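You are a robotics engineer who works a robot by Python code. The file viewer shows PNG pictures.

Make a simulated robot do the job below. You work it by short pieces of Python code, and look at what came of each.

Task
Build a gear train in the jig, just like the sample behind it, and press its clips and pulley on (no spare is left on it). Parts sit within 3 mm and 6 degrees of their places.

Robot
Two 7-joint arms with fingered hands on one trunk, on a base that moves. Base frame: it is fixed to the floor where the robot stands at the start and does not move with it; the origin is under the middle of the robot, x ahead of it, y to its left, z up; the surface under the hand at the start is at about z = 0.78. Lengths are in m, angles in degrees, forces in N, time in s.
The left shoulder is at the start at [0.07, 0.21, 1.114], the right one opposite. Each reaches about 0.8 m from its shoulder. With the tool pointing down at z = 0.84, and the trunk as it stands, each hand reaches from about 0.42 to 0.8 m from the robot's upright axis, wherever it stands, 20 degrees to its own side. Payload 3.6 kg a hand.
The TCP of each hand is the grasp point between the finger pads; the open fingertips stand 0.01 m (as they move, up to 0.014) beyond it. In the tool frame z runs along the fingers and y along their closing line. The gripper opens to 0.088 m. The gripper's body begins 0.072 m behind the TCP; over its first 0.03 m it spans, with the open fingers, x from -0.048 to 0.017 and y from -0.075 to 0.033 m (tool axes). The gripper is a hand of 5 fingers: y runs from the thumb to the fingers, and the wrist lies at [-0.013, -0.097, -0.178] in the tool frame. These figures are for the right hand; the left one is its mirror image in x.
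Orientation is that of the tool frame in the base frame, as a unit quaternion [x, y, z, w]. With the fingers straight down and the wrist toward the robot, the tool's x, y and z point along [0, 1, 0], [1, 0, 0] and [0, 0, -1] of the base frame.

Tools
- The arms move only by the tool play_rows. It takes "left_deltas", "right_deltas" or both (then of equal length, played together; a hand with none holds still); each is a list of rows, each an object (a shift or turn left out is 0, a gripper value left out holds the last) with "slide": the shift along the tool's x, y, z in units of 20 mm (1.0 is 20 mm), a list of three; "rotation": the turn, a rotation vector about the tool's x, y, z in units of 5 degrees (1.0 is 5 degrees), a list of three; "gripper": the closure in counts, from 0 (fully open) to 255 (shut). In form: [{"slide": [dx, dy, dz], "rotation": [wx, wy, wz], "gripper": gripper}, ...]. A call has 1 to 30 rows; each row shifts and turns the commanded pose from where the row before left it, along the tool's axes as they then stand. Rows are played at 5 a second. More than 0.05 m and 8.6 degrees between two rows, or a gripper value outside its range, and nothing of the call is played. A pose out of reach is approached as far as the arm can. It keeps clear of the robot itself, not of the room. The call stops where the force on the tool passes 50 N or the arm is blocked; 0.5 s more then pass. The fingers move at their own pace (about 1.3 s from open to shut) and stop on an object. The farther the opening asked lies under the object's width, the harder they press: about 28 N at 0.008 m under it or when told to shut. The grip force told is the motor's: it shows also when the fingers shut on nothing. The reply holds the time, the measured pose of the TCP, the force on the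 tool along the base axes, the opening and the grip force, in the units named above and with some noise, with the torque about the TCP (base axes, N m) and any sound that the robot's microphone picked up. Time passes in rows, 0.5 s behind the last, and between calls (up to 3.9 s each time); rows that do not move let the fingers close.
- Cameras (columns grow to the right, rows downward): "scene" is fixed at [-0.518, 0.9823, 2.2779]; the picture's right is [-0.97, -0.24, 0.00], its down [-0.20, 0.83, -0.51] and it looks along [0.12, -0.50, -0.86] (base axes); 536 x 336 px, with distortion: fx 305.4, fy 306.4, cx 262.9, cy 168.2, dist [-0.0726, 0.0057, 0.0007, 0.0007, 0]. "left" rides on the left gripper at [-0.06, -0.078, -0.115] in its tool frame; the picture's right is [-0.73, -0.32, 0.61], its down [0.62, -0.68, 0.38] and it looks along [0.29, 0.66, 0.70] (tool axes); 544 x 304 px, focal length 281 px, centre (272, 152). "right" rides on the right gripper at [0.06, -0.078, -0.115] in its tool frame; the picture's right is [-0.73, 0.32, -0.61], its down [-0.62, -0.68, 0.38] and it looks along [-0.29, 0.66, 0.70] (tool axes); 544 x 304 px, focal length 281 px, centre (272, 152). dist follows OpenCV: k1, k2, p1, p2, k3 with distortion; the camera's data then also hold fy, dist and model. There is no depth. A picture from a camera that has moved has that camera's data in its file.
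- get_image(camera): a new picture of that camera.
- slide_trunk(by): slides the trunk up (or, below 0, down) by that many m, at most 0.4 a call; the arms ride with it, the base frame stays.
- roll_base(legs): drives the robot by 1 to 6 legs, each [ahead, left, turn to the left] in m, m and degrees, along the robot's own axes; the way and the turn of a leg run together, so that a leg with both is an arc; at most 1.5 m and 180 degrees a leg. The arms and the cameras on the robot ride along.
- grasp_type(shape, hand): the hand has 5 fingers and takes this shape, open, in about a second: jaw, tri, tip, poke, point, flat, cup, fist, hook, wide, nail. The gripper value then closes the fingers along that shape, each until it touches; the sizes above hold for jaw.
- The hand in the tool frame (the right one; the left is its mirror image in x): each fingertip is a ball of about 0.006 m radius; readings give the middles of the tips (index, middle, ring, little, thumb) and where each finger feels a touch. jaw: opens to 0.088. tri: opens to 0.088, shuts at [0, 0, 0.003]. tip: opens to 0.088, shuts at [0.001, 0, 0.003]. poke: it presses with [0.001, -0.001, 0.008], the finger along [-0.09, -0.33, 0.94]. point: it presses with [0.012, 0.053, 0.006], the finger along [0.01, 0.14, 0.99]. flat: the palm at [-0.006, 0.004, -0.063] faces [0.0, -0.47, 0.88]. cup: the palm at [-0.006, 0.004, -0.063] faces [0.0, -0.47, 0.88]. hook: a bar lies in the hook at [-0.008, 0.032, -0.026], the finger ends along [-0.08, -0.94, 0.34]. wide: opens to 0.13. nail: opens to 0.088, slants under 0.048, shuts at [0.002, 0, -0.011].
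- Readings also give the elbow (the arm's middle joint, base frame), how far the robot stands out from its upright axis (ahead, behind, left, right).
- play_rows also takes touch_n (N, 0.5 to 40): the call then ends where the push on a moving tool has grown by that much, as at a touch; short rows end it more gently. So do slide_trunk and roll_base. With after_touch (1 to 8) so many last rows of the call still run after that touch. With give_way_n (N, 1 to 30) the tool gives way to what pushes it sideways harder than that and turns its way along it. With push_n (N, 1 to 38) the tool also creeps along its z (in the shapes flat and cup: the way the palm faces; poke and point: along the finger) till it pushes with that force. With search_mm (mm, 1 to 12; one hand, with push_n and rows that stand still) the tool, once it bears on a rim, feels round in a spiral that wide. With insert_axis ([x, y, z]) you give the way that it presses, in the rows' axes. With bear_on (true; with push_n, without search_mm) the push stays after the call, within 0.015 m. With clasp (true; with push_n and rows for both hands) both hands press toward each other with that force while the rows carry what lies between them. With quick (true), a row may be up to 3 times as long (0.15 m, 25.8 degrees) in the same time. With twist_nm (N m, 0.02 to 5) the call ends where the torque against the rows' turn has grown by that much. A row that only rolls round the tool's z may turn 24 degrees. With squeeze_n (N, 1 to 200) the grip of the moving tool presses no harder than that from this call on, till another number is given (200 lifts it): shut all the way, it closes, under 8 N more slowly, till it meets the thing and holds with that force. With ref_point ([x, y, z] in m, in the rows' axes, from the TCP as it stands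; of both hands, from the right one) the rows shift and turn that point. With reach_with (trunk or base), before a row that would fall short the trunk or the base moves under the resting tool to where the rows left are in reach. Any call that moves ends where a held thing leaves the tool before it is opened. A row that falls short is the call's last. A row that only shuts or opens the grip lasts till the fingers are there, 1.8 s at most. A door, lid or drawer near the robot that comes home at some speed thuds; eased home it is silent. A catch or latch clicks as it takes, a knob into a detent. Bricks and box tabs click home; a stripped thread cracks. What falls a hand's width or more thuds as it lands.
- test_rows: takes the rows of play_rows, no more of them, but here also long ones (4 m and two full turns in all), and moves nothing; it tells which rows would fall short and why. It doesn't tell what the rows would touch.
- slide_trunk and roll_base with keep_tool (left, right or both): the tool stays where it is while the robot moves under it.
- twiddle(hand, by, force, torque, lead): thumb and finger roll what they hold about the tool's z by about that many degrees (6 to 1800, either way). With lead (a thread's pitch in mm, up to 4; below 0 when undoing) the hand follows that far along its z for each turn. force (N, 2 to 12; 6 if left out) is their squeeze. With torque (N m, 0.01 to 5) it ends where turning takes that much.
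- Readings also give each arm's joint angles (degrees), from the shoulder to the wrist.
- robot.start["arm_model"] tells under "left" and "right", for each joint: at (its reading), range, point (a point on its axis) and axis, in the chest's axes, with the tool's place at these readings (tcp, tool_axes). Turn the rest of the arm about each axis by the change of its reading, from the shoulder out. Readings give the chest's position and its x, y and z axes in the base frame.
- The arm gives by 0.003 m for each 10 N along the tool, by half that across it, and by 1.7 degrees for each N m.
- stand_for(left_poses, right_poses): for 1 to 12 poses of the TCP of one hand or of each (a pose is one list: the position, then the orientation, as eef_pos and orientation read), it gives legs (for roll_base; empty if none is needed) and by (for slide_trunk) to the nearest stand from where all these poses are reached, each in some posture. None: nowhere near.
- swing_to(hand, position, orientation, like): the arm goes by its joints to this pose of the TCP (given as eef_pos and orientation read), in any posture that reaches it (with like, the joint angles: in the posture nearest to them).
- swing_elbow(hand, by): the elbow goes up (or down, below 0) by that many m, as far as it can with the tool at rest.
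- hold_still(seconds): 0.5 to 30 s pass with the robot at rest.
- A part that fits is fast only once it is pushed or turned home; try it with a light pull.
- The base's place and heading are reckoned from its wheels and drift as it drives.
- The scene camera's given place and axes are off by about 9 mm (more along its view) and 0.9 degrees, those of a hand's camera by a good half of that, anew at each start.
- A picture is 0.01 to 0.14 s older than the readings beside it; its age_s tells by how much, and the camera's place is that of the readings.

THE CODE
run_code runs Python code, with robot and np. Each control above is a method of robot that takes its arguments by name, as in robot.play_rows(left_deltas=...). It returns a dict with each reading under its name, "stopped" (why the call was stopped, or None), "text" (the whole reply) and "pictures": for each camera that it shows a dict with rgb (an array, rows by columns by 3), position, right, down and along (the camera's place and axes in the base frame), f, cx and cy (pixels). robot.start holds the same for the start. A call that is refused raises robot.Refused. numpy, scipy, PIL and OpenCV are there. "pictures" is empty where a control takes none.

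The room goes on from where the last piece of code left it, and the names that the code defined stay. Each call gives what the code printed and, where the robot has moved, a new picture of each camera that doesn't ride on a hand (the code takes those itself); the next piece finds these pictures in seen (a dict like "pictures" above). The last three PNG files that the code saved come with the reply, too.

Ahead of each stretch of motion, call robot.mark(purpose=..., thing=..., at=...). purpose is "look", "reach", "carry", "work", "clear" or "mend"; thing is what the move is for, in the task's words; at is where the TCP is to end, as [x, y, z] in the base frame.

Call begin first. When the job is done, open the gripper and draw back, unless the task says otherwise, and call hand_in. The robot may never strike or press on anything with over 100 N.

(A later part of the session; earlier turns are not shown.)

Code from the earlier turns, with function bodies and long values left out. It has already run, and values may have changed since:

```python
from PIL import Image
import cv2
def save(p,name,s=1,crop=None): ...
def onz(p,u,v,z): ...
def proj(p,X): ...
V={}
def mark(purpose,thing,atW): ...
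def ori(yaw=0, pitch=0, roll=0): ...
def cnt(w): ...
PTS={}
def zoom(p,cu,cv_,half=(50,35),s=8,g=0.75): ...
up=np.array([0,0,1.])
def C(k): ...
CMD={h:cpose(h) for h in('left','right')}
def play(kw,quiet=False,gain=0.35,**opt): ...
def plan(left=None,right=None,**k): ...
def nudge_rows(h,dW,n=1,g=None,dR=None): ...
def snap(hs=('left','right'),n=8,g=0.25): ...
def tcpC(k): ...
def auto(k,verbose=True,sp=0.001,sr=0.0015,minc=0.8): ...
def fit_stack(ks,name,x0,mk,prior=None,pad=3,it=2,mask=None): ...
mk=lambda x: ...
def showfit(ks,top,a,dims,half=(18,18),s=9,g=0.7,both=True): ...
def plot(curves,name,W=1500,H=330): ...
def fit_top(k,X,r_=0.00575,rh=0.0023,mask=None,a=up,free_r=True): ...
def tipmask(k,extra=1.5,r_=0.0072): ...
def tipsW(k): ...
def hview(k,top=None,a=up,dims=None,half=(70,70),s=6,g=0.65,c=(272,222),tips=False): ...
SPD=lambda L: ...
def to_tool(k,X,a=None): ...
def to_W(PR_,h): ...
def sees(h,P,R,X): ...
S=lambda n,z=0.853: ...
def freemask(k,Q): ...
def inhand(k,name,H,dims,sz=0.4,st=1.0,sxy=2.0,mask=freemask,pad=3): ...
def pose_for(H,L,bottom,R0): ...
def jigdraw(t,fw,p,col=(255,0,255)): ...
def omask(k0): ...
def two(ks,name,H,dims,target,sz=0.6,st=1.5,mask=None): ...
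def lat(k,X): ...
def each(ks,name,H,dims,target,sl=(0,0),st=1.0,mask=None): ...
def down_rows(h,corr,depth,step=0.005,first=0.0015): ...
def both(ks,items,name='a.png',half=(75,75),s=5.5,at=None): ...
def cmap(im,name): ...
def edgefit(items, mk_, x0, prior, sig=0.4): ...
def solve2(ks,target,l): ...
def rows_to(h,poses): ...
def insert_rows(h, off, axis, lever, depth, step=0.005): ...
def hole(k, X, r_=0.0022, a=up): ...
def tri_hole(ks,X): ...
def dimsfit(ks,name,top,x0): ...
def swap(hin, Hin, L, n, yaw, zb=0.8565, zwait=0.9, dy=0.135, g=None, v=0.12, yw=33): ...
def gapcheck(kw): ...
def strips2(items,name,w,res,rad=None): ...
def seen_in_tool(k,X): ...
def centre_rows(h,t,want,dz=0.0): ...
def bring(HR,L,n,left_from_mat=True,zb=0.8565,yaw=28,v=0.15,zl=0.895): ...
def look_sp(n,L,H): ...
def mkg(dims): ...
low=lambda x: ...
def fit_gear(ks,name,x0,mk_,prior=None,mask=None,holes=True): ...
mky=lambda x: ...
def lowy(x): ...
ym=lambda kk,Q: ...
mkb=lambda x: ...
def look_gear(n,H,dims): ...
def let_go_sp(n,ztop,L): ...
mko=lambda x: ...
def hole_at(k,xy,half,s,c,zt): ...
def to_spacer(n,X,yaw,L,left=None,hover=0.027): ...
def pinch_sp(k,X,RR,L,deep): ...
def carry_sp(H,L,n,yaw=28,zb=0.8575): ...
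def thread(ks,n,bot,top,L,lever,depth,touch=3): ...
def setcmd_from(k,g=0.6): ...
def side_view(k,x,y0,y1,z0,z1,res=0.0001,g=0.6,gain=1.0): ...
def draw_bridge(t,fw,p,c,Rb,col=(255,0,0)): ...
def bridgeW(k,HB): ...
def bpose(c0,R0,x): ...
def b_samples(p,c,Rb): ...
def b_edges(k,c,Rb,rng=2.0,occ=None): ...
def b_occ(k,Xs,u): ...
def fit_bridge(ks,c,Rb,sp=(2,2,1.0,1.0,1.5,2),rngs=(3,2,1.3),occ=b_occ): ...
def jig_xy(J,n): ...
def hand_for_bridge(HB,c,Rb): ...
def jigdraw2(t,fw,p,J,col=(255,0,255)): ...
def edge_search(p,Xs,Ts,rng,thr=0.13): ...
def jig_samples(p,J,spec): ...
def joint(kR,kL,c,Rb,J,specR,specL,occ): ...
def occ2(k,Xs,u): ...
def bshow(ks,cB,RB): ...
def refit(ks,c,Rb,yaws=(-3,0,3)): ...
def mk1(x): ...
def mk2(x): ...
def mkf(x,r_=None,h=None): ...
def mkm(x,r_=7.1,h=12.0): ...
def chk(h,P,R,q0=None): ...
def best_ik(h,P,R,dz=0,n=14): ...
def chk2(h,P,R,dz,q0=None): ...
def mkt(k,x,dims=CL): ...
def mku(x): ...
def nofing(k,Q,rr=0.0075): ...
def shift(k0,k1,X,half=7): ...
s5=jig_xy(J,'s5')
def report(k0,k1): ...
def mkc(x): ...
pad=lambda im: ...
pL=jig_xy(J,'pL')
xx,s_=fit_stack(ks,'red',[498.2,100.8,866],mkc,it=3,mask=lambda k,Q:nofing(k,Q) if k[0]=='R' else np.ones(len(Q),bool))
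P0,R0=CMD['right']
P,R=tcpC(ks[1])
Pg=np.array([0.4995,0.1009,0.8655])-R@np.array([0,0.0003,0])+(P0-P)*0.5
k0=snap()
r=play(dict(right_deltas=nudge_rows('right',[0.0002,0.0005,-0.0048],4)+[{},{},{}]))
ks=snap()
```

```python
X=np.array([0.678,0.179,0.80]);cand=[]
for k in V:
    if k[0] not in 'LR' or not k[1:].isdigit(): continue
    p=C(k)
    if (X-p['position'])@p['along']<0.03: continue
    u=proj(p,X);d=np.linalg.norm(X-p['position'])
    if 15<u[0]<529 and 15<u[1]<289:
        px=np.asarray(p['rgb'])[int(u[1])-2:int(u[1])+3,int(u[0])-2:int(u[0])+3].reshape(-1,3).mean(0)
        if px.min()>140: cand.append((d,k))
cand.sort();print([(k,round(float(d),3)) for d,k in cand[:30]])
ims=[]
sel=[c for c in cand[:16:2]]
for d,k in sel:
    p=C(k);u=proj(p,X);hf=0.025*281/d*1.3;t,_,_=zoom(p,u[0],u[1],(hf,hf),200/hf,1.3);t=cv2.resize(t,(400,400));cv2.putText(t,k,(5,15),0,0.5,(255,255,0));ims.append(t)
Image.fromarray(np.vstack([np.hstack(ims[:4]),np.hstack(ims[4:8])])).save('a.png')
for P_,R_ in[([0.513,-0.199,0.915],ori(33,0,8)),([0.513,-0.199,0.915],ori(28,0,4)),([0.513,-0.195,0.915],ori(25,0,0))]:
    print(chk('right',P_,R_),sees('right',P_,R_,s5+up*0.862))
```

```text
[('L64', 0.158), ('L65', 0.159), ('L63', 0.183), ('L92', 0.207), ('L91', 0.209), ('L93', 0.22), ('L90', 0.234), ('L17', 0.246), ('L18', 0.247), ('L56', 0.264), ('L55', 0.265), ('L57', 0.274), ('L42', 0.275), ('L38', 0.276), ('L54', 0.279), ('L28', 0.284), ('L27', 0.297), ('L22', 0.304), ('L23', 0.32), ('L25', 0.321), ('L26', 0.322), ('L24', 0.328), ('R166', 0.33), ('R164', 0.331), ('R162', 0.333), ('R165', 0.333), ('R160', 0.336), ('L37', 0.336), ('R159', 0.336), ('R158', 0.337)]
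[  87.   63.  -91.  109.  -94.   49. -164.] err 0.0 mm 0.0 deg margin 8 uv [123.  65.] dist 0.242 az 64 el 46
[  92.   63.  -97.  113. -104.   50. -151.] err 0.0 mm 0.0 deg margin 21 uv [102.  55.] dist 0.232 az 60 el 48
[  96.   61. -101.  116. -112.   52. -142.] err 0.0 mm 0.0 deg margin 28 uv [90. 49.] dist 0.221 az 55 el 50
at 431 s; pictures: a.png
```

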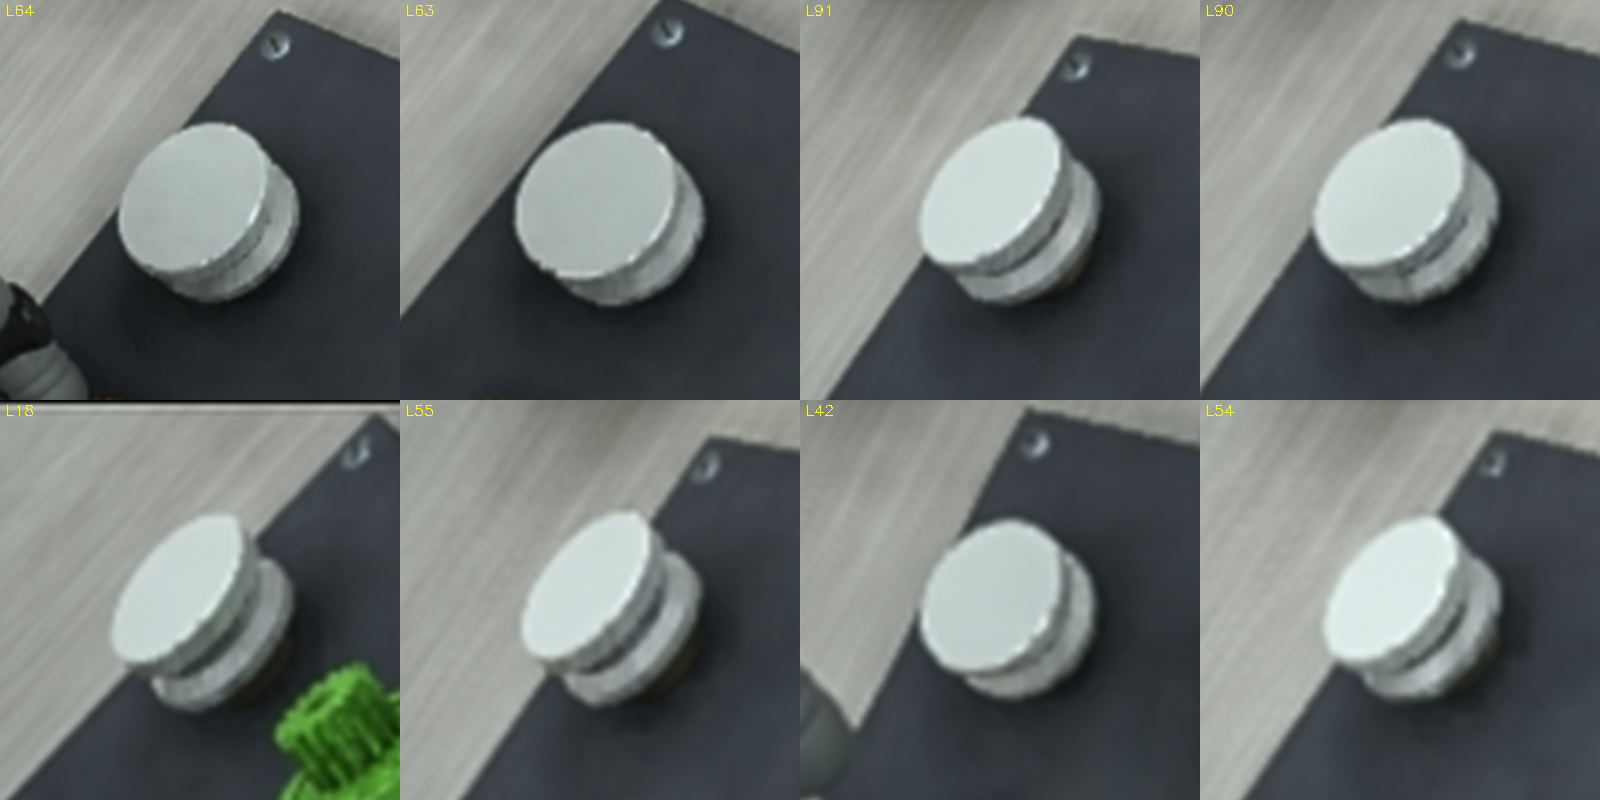

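```python
def mkp(x): 
    r1,r2,h,t1,t2=np.array(x[3:8])/1000
    return np.array(x[:3])/1000,up,[(r1,0,t1),(min(r1,r2)-0.004,t1,h-t2),(r2,h-t2,h)]
kp=['L64','L63','L91','L18','L55']
def maskp(k,Q):
    # only where the dark mat is behind
    X=np.array([onz(C(k),u,v,0.7857) for u,v in Q]);return (X[:,0]<0.699)&((X[:,1]>0.15)|(X[:,0]>0.65))
_cm=cmap
def cmap(im,name):
    if name=='pul':
        im=np.asarray(im,float);return np.clip((im.min(-1)-75)/55,0,1)
    return _cm(im,name)
xp,s_=fit_stack(kp,'pul',[678,179,806,13,12,13,3,3],mkp,prior=lambda x:(x[6:]-3)/0.5,it=3,mask=maskp);print(xp)
Image.fromarray(showfit(kp,*mkp(xp),half=(34,34),s=5.5,g=1.0)).save('a.png')
p=C('R129');t1,fw,bw=zoom(p,395,22,(30,22),14,1.0);p=C('L129');t2,fw,bw=zoom(p,188,60,(22,22),14,1.2)
Image.fromarray(np.hstack([t1,t2])).save('b.png')
```

```text
[676.0958 179.7786 804.9502  13.0198  12.7189  11.3493   2.9196   3.1949]
at 431 s; pictures: a.png, b.png
```

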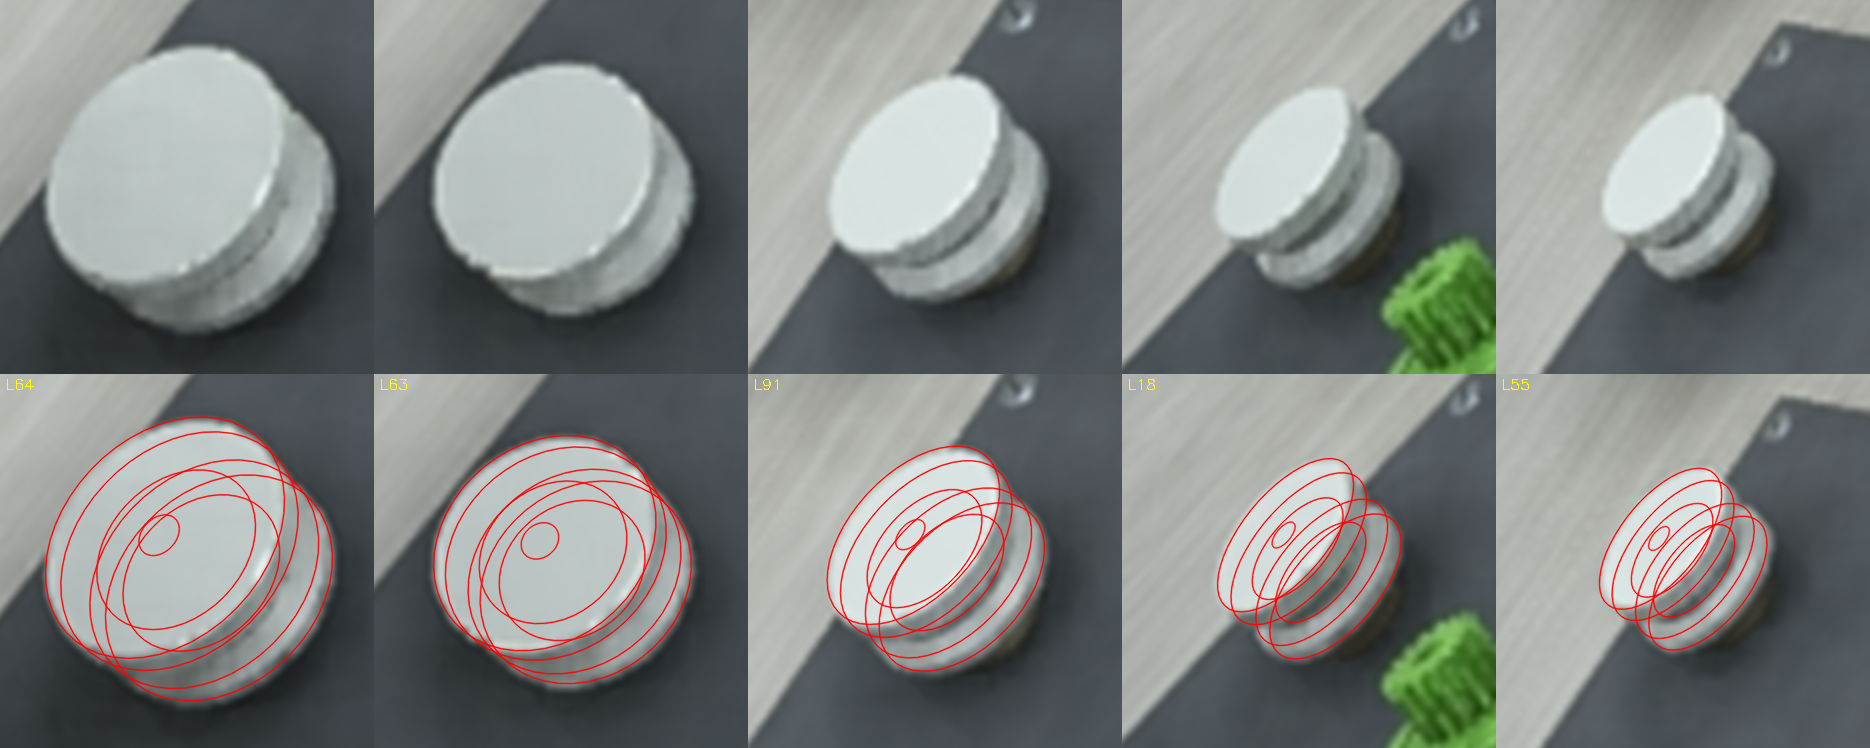

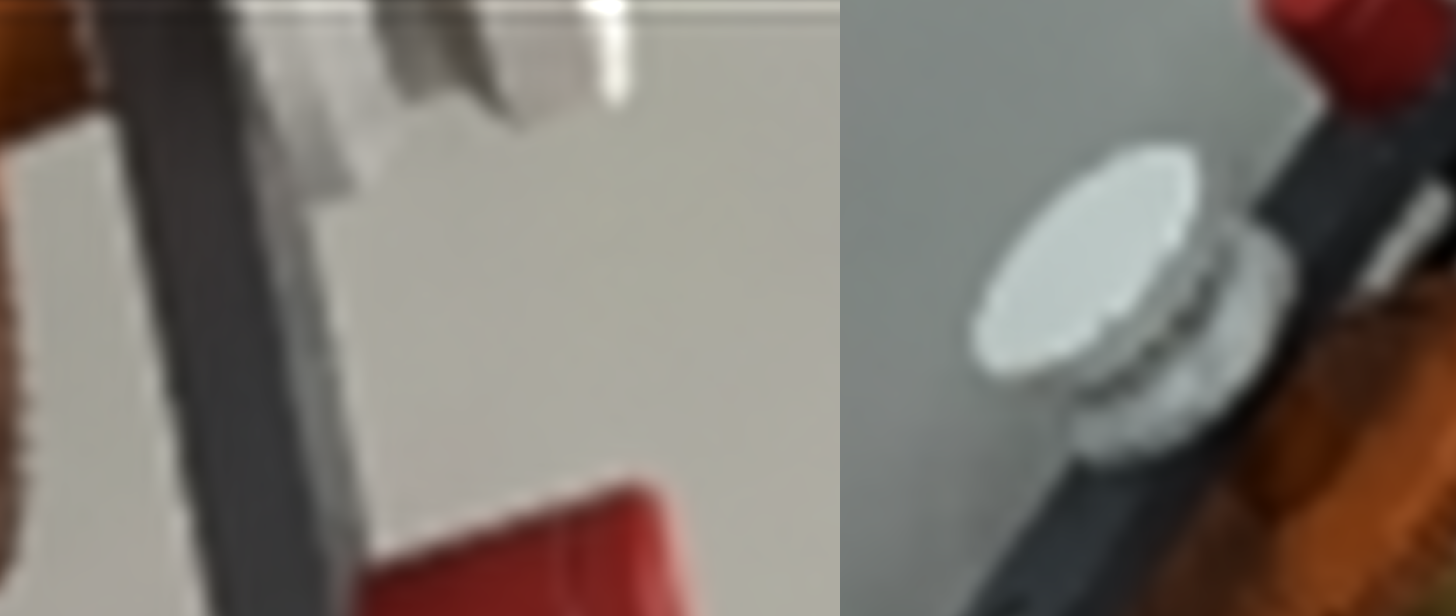

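```python
P0,R0=CMD['right'];mark('clear','second clip',P0+up*0.04)
play(dict(right_deltas=[{'gripper':cnt(0.026)}]))
PU=[(0.0128,0,0.003),(0.0095,0.003,0.009),(0.0128,0.009,0.012)]
tpu=np.array([0.6761,0.1798,0.805]);Rp=ori(-15,0,0);Pg=tpu-Rp@np.array([0,0.0005,-0.002]);Ph=Pg+up*0.026
P0,R0=CMD['right'];PL0,RL0=CMD['left'];mark('reach','pulley',Ph)
kw=plan(left=[(np.array([0.63,0.20,0.885]),ori(-20,0,-2)),(Ph+up*0.02,Rp),(Ph,Rp)],right=[(P0+up*0.05,R0),(np.array([0.513,-0.197,0.915]),ori(30,0,6))],v=0.16,rad=0.025,gl=cnt(0.042))
t=robot.test_rows(**kw)['text'];print(t[:40],gapcheck(kw))
if t.startswith('every'):
    play(kw)
    ks=snap()
    for k in ks: auto(k)
    setcmd_from(ks[0])
    def mkq(x): return np.array([x[0],x[1],x[2]])/1000,up,PU
    xq,s_=fit_stack([ks[0]],'pul',[676.1,179.8,805.2],mkq,prior=lambda x:(x[2:]-805.2)/0.3,it=3,mask=lambda k,Q:maskp(k,Q)&nofing(k,Q));print(xq)
    Image.fromarray(np.hstack([hview(ks[0],g=0.9),hview(ks[0],*mkq(xq),tips=True,g=0.9)])).save('a.png');save(C(ks[1]),'b.png',2.5)
```

```text
right rest-cmd mm [0.4 0.9 1.2]
right P [0.5002 0.1019 0.8668] [21.7 -0.1 -0.2] F [-0.3  0.3  0.1] w 0.0249 gf 0.0 q [  95.    8. -108.   97. -126.   61.  -98.]
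t 432.7 []
every row is in reach
left fingertips at [141, 138, 135, 145, 169, 193, 218, 243, 267, 292, 317, 340, 360, 372, 376]
   left rest-cmd mm [ 1.2 -0.6  1.2]   right rest-cmd mm [ 3.2  0.4 -1.9]
left P [0.6768 0.1794 0.8302] [-15.3  -0.1  -0.1] F [ 0.4 -0.5  0.9] w 0.0405 gf 0.0 q [ 78.  34. -89.  68.  66. -47.  28.]
right P [ 0.5162 -0.1966  0.9131] [29.9  6.3 -0. ] F [ 0.5 -0.6  0.3] w 0.0249 gf 0.0 q [ 103.   62. -111.  112.  -97.   43. -155.]
t 437.1 []
views ['L167', 'R167']
L167 fix [-0.1  0.7 -0.   0.2  0.   0.2] {'mLfr': (0.97, 0.0)}
R167 fix [-0.4  0.1 -0.2 -0.   0.3  0.1] {'jfr': (0.89, 0.1), 'jnr': (0.84, 0.1), 'mRnl': (0.96, 0.2)}
L167 marks-cmd [0.1 0.7 0.2]
[675.6489 179.6985 806.0095]
at 437 s; pictures: scene, a.png, b.png
```

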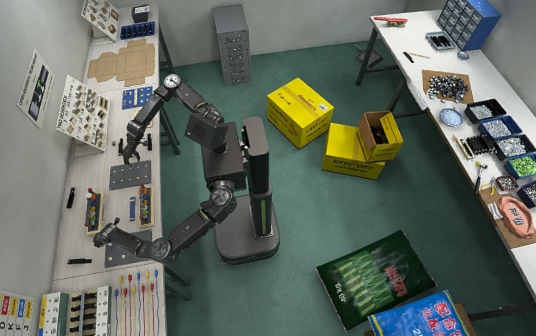

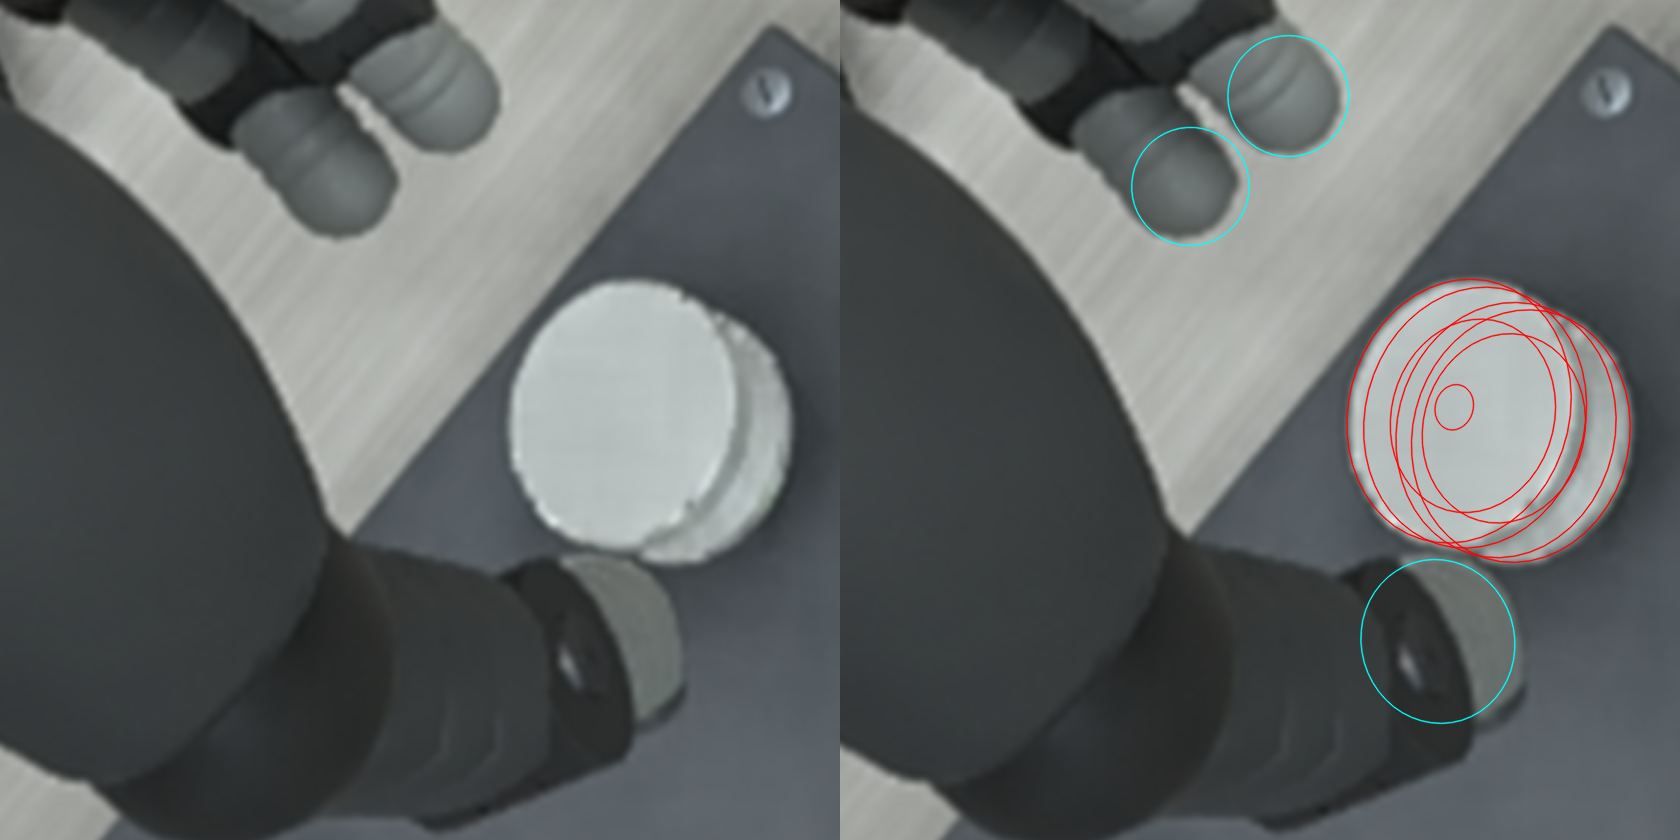

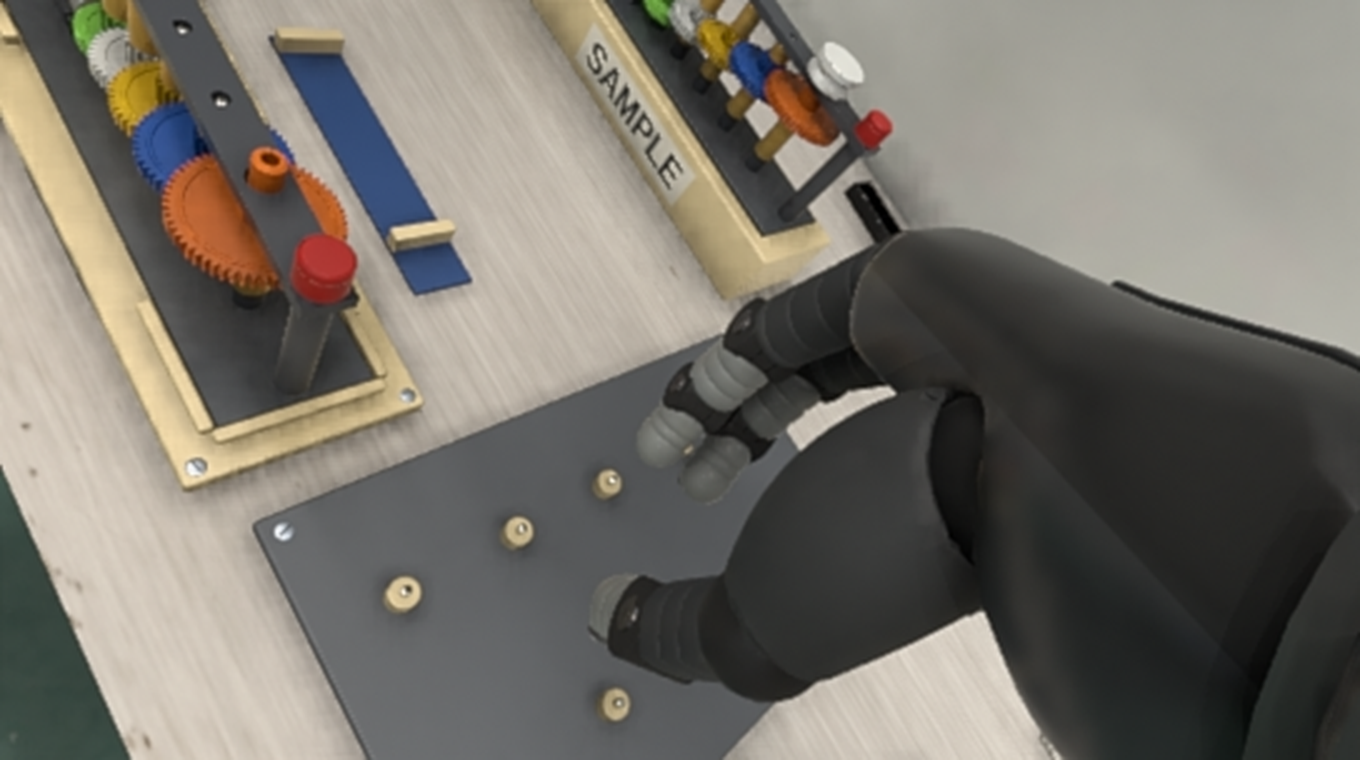

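```python
tpu=np.array([0.6760,0.1797,0.8053]);Pg=tpu-Rp@np.array([0,0.0005,-0.0027]);mark('reach','pulley',Pg)
play(dict(left_deltas=rows_to('left',[(Pg+up*d,Rp) for d in(0.02,0.012,0.005,0.0015,0.0)])))
ks=snap(('left',));auto(ks[0]);k=ks[0]
xq,s_=fit_stack([k],'pul',[676.0,179.7,805.3],mkq,prior=lambda x:(x[2:]-805.3)/0.2,it=3,mask=lambda k,Q:maskp(k,Q)&nofing(k,Q));print(xq)
P,R=tcpC(k);t_=R.T@(mkq(xq)[0]-P);print('top in tool',np.round(t_*1000,1))
Image.fromarray(np.hstack([hview(k,g=0.9),hview(k,*mkq(xq),tips=True,g=0.9)])).save('a.png')
```

```text
left rest-cmd mm [0.5 0.2 1.2]
left P [0.676  0.18   0.8038] [-14.8  -0.1  -0.1] F [-0.5 -0.2  0.7] w 0.0405 gf 0.1 q [ 75.  33. -89.  67.  64. -44.  29.]
t 438.5 []
views ['L168']
L168 fix [-0.5 -0.2 -0.4 -0.1  0.3 -0.1] {'mLfr': (0.97, 0.0)}
[676.872  179.9621 804.9196]
top in tool [ 0.7  1.5 -2.2]
at 438 s; pictures: scene, a.png
```

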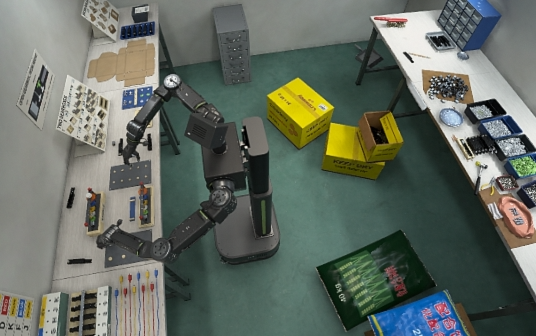

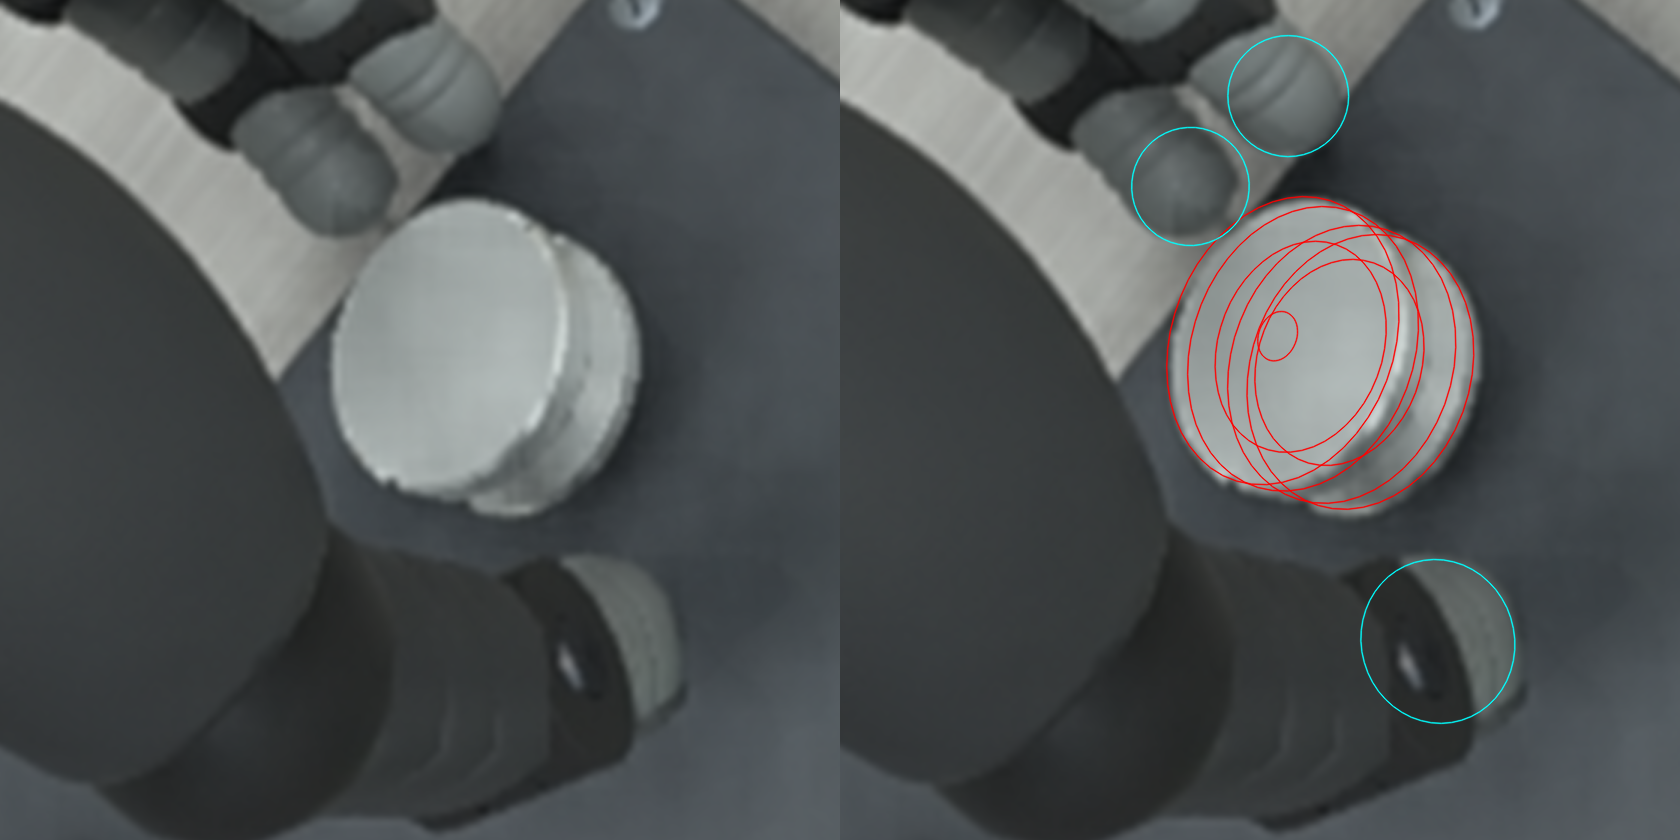

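```python
play(dict(left_deltas=centre_rows('left',(0.0005,0.0007),(0.0,0.0003),0.0006)),squeeze_n=6)
P0,R0=CMD['left'];mark('carry','pulley',P0+up*0.014)
play(dict(left_deltas=rows_to('left',[(P0+up*0.003,R0),(P0+up*0.008,R0),(P0+up*0.014,R0)])))
ks=snap(('left',));auto(ks[0]);k=ks[0]
Image.fromarray(np.hstack([hview(k,g=0.9),hview(k,*mkt(k,[0,0.3,-2.8,0,0],PU),tips=True,g=0.9)])).save('a.png')
print(chk('left',s5+up*0.877,ori(-22,0,0)))
```

```text
left rest-cmd mm [-0.5 -0.4  2.4]
left P [0.6757 0.1798 0.8048] [-14.8  -0.   -0.1] F [ 0.2 -1.4  0. ] w 0.0201 gf 6.0 q [ 75.  33. -89.  66.  64. -44.  28.]
   tips [[-0.0071, 0.0157, 0.0044], [0.0073, 0.016, 0.0026], [0.0002, -0.0169, 0.0019]] touch [[-0.0061, 0.0111, 0.0042], [0.0063, 0.0118, 0.003], None, None, [0.0, -0.0122, 0.0019]]
t 440.1 []
   left rest-cmd mm [ 0.4 -1.4  1.7]
left P [0.6765 0.1787 0.819 ] [-14.8   0.   -0. ] F [-0.2 -0.4 -0.2] w 0.0201 gf 5.4 q [ 77.  33. -90.  68.  66. -45.  29.]
   tips [[-0.0071, 0.0157, 0.0044], [0.0073, 0.016, 0.0026], [0.0002, -0.0169, 0.0019]] touch [[-0.006, 0.0102, 0.0037], [0.007, 0.013, 0.0028], None, None, [0.0, -0.0127, 0.002]]
t 441.4 []
views ['L169']
L169 fix [-0.7  0.3 -0.5  0.1  0.3  0.1] {'mLfr': (0.98, 0.0)}
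[  99.   15. -111.  104.   55.  -59.   82.] err 0.0 mm 0.0 deg margin 22
at 441 s; pictures: scene, a.png
```

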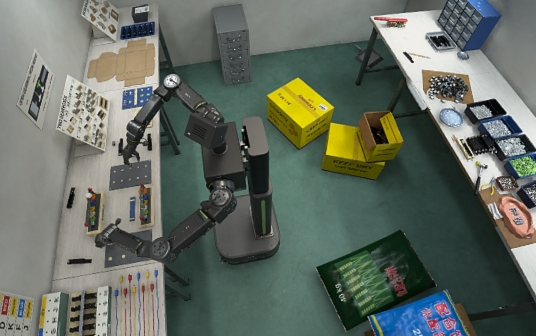

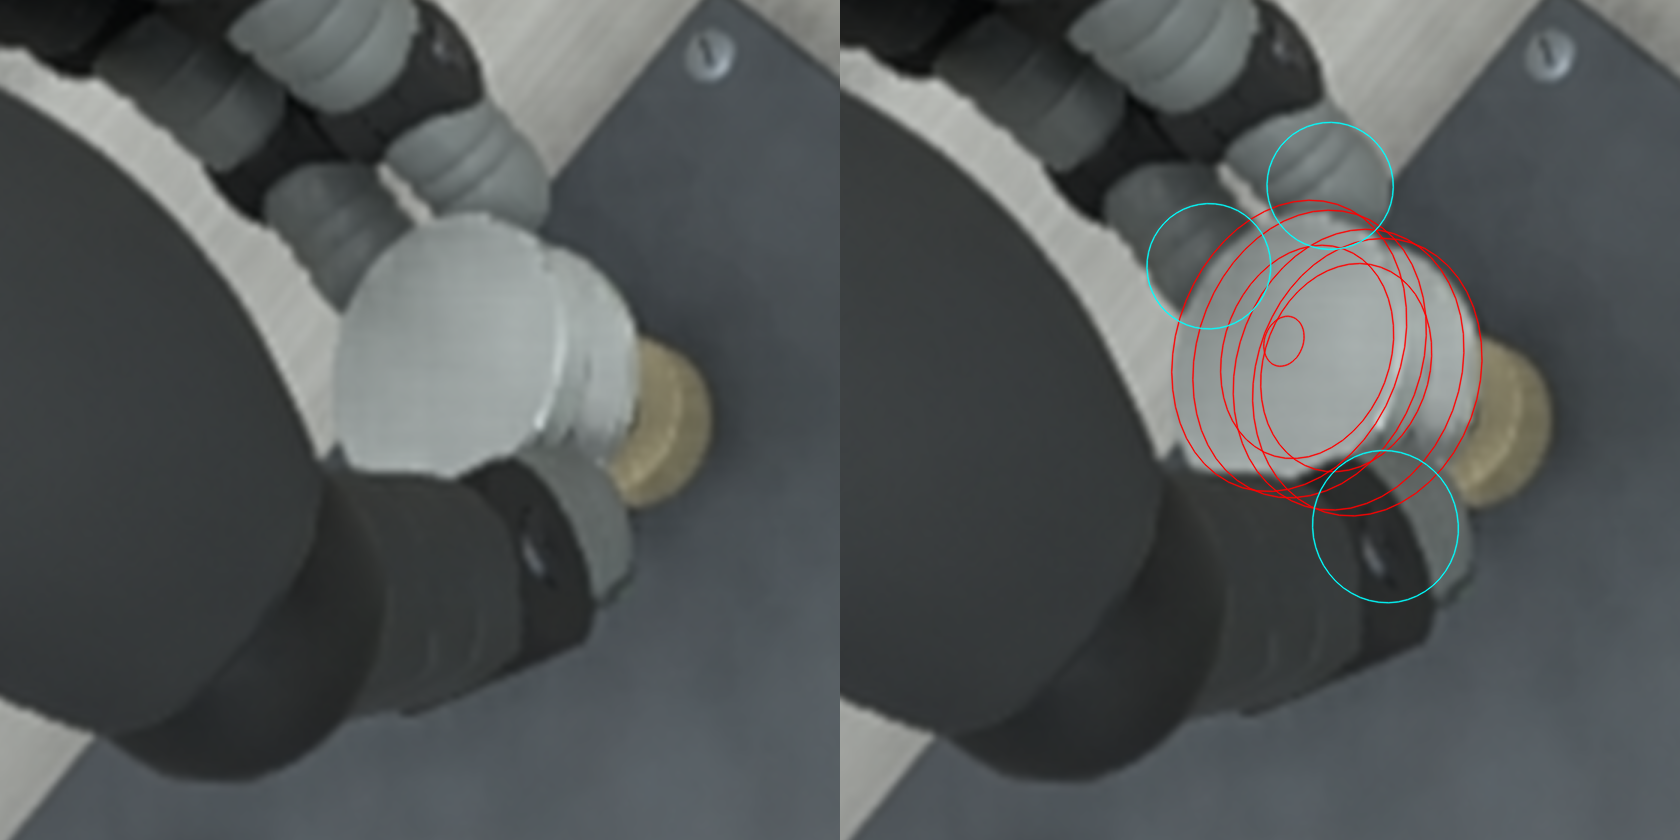

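```python
Rh=ori(-20,0,0);Ph=s5+[-0.0005,0,0.8755]-Rh@np.array([0.0,-0.0007,0.0095])
P0,R0=CMD['left'];mark('carry','pulley',Ph)
kw=plan(left=[(np.array([0.655,0.155,0.875]),R0),(np.r_[Ph[:2]+[0.025,0.035],0.903],Rh),(Ph+up*0.01,Rh),(Ph,Rh)],v=0.15,rad=0.035)
t=robot.test_rows(**kw)['text'];print(t[:40])
if t.startswith('every'):
    play(kw)
    ks=snap()
    for k in ks: auto(k)
    strips2([(ks[0],s5,0.845,0.905),(ks[1],s5,0.845,0.905),('R167',s5,0.845,0.905)],'a.png',0.02,0.000065,[0.00445,0.0128])
    both(ks,[],'b.png',half=(60,60),s=7,at=s5+up*0.87)
```

```text
every row is in reach
left fingertips at
   left rest-cmd mm [ 0.1 -1.1 -1.5]
left P [ 0.4988 -0.0576  0.8835] [-19.8   0.3   0.3] F [1.  0.3 0.3] w 0.02 gf 5.1 q [ 89.  17. -99. 104.  50. -71.  77.]
   tips [[-0.0071, 0.0157, 0.0044], [0.0073, 0.016, 0.0026], [0.0002, -0.0169, 0.0019]] touch [[-0.0056, 0.0111, 0.0039], [0.006, 0.0122, 0.003], None, None, [0.0003, -0.0125, 0.0025]]
t 445.0 []
views ['L170', 'R170']
L170 fix [ 0.3 -0.7 -0.3  0.1  0.5  1.6] {'jfr': (0.86, 0.3), 'jnr': (0.96, 0.4), 'mLfr': (0.95, 0.2), 'mRfl': (0.89, 0.3), 'mRnl': (0.98, 0.1)}
R170 fix [ 0.   0.2  0.2  0.2 -0.   0.1] {'jfr': (0.86, 0.0), 'jnr': (0.97, 0.1), 'mRnl': (0.95, 0.1)}
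middle columns [308, 924, 1540] mm/px 0.06499999999999999
at 445 s; pictures: scene, a.png, b.png
```

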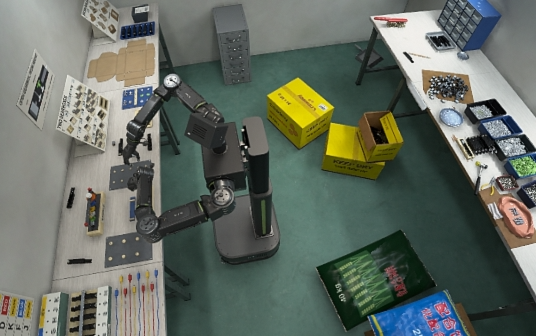

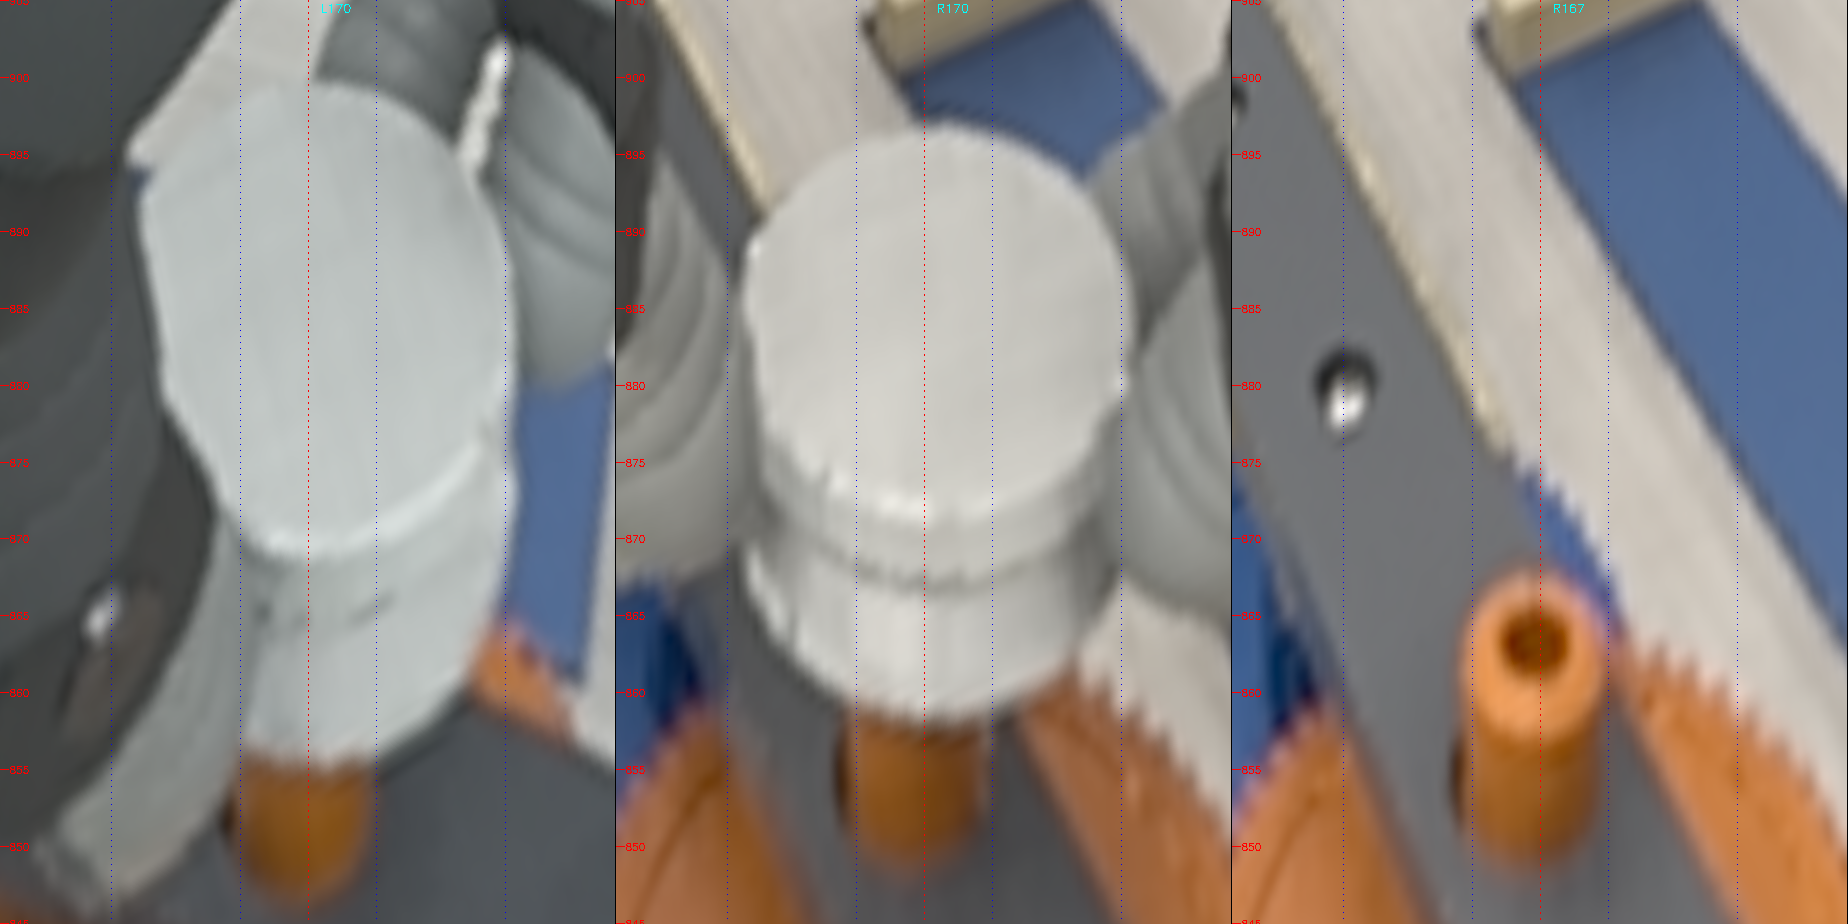

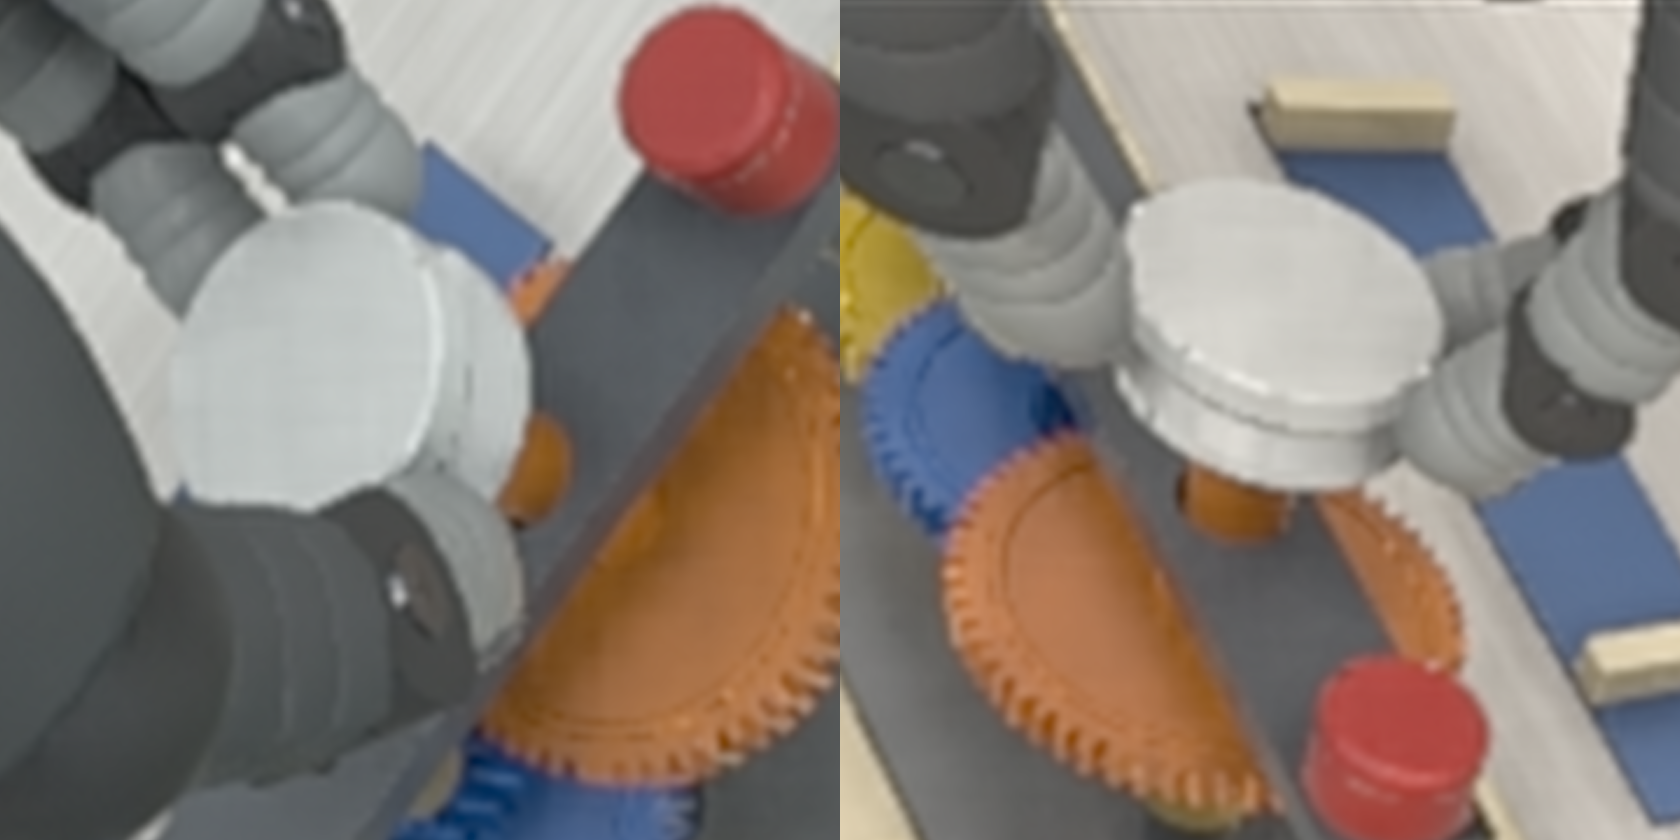

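```python
off=solve2(ks,s5,(1.1,1.15));print(off*1000)
P0,R0=CMD['left'];mark('carry','pulley',P0-off-up*0.017)
play(dict(left_deltas=rows_to('left',[(P0-off-up*d,R0) for d in(0.001,0.004,0.007,0.009,0.011,0.013,0.015,0.017)])),touch_n=2.5)
ks=snap()
for k in ks: auto(k,verbose=False)
strips2([(ks[0],s5,0.830,0.890),(ks[1],s5,0.830,0.890)],'a.png',0.02,0.000065,[0.00445,0.0128])
both(ks,[],'b.png',half=(60,60),s=7,at=s5+up*0.86)
```

```text
[ 0.8363 -0.872   0.    ]
   left rest-cmd mm [ 1.1 -2.  -1.5]
left P [ 0.4991 -0.058   0.866 ] [-19.8   0.2   0.2] F [0.9 0.  0.8] w 0.02 gf 6.2 q [  88.   17. -100.  104.   48.  -70.   78.]
   tips [[-0.0082, 0.014, 0.004], [0.0073, 0.016, 0.0026], [0.0002, -0.0169, 0.0019]] touch [[-0.0055, 0.0106, 0.004], [0.006, 0.0119, 0.0029], None, None, [-0.0003, -0.0132, 0.0025]]
t 447.0 []
views ['L171', 'R171']
middle columns [308, 924] mm/px 0.06499999999999999
at 447 s; pictures: scene, a.png, b.png
```

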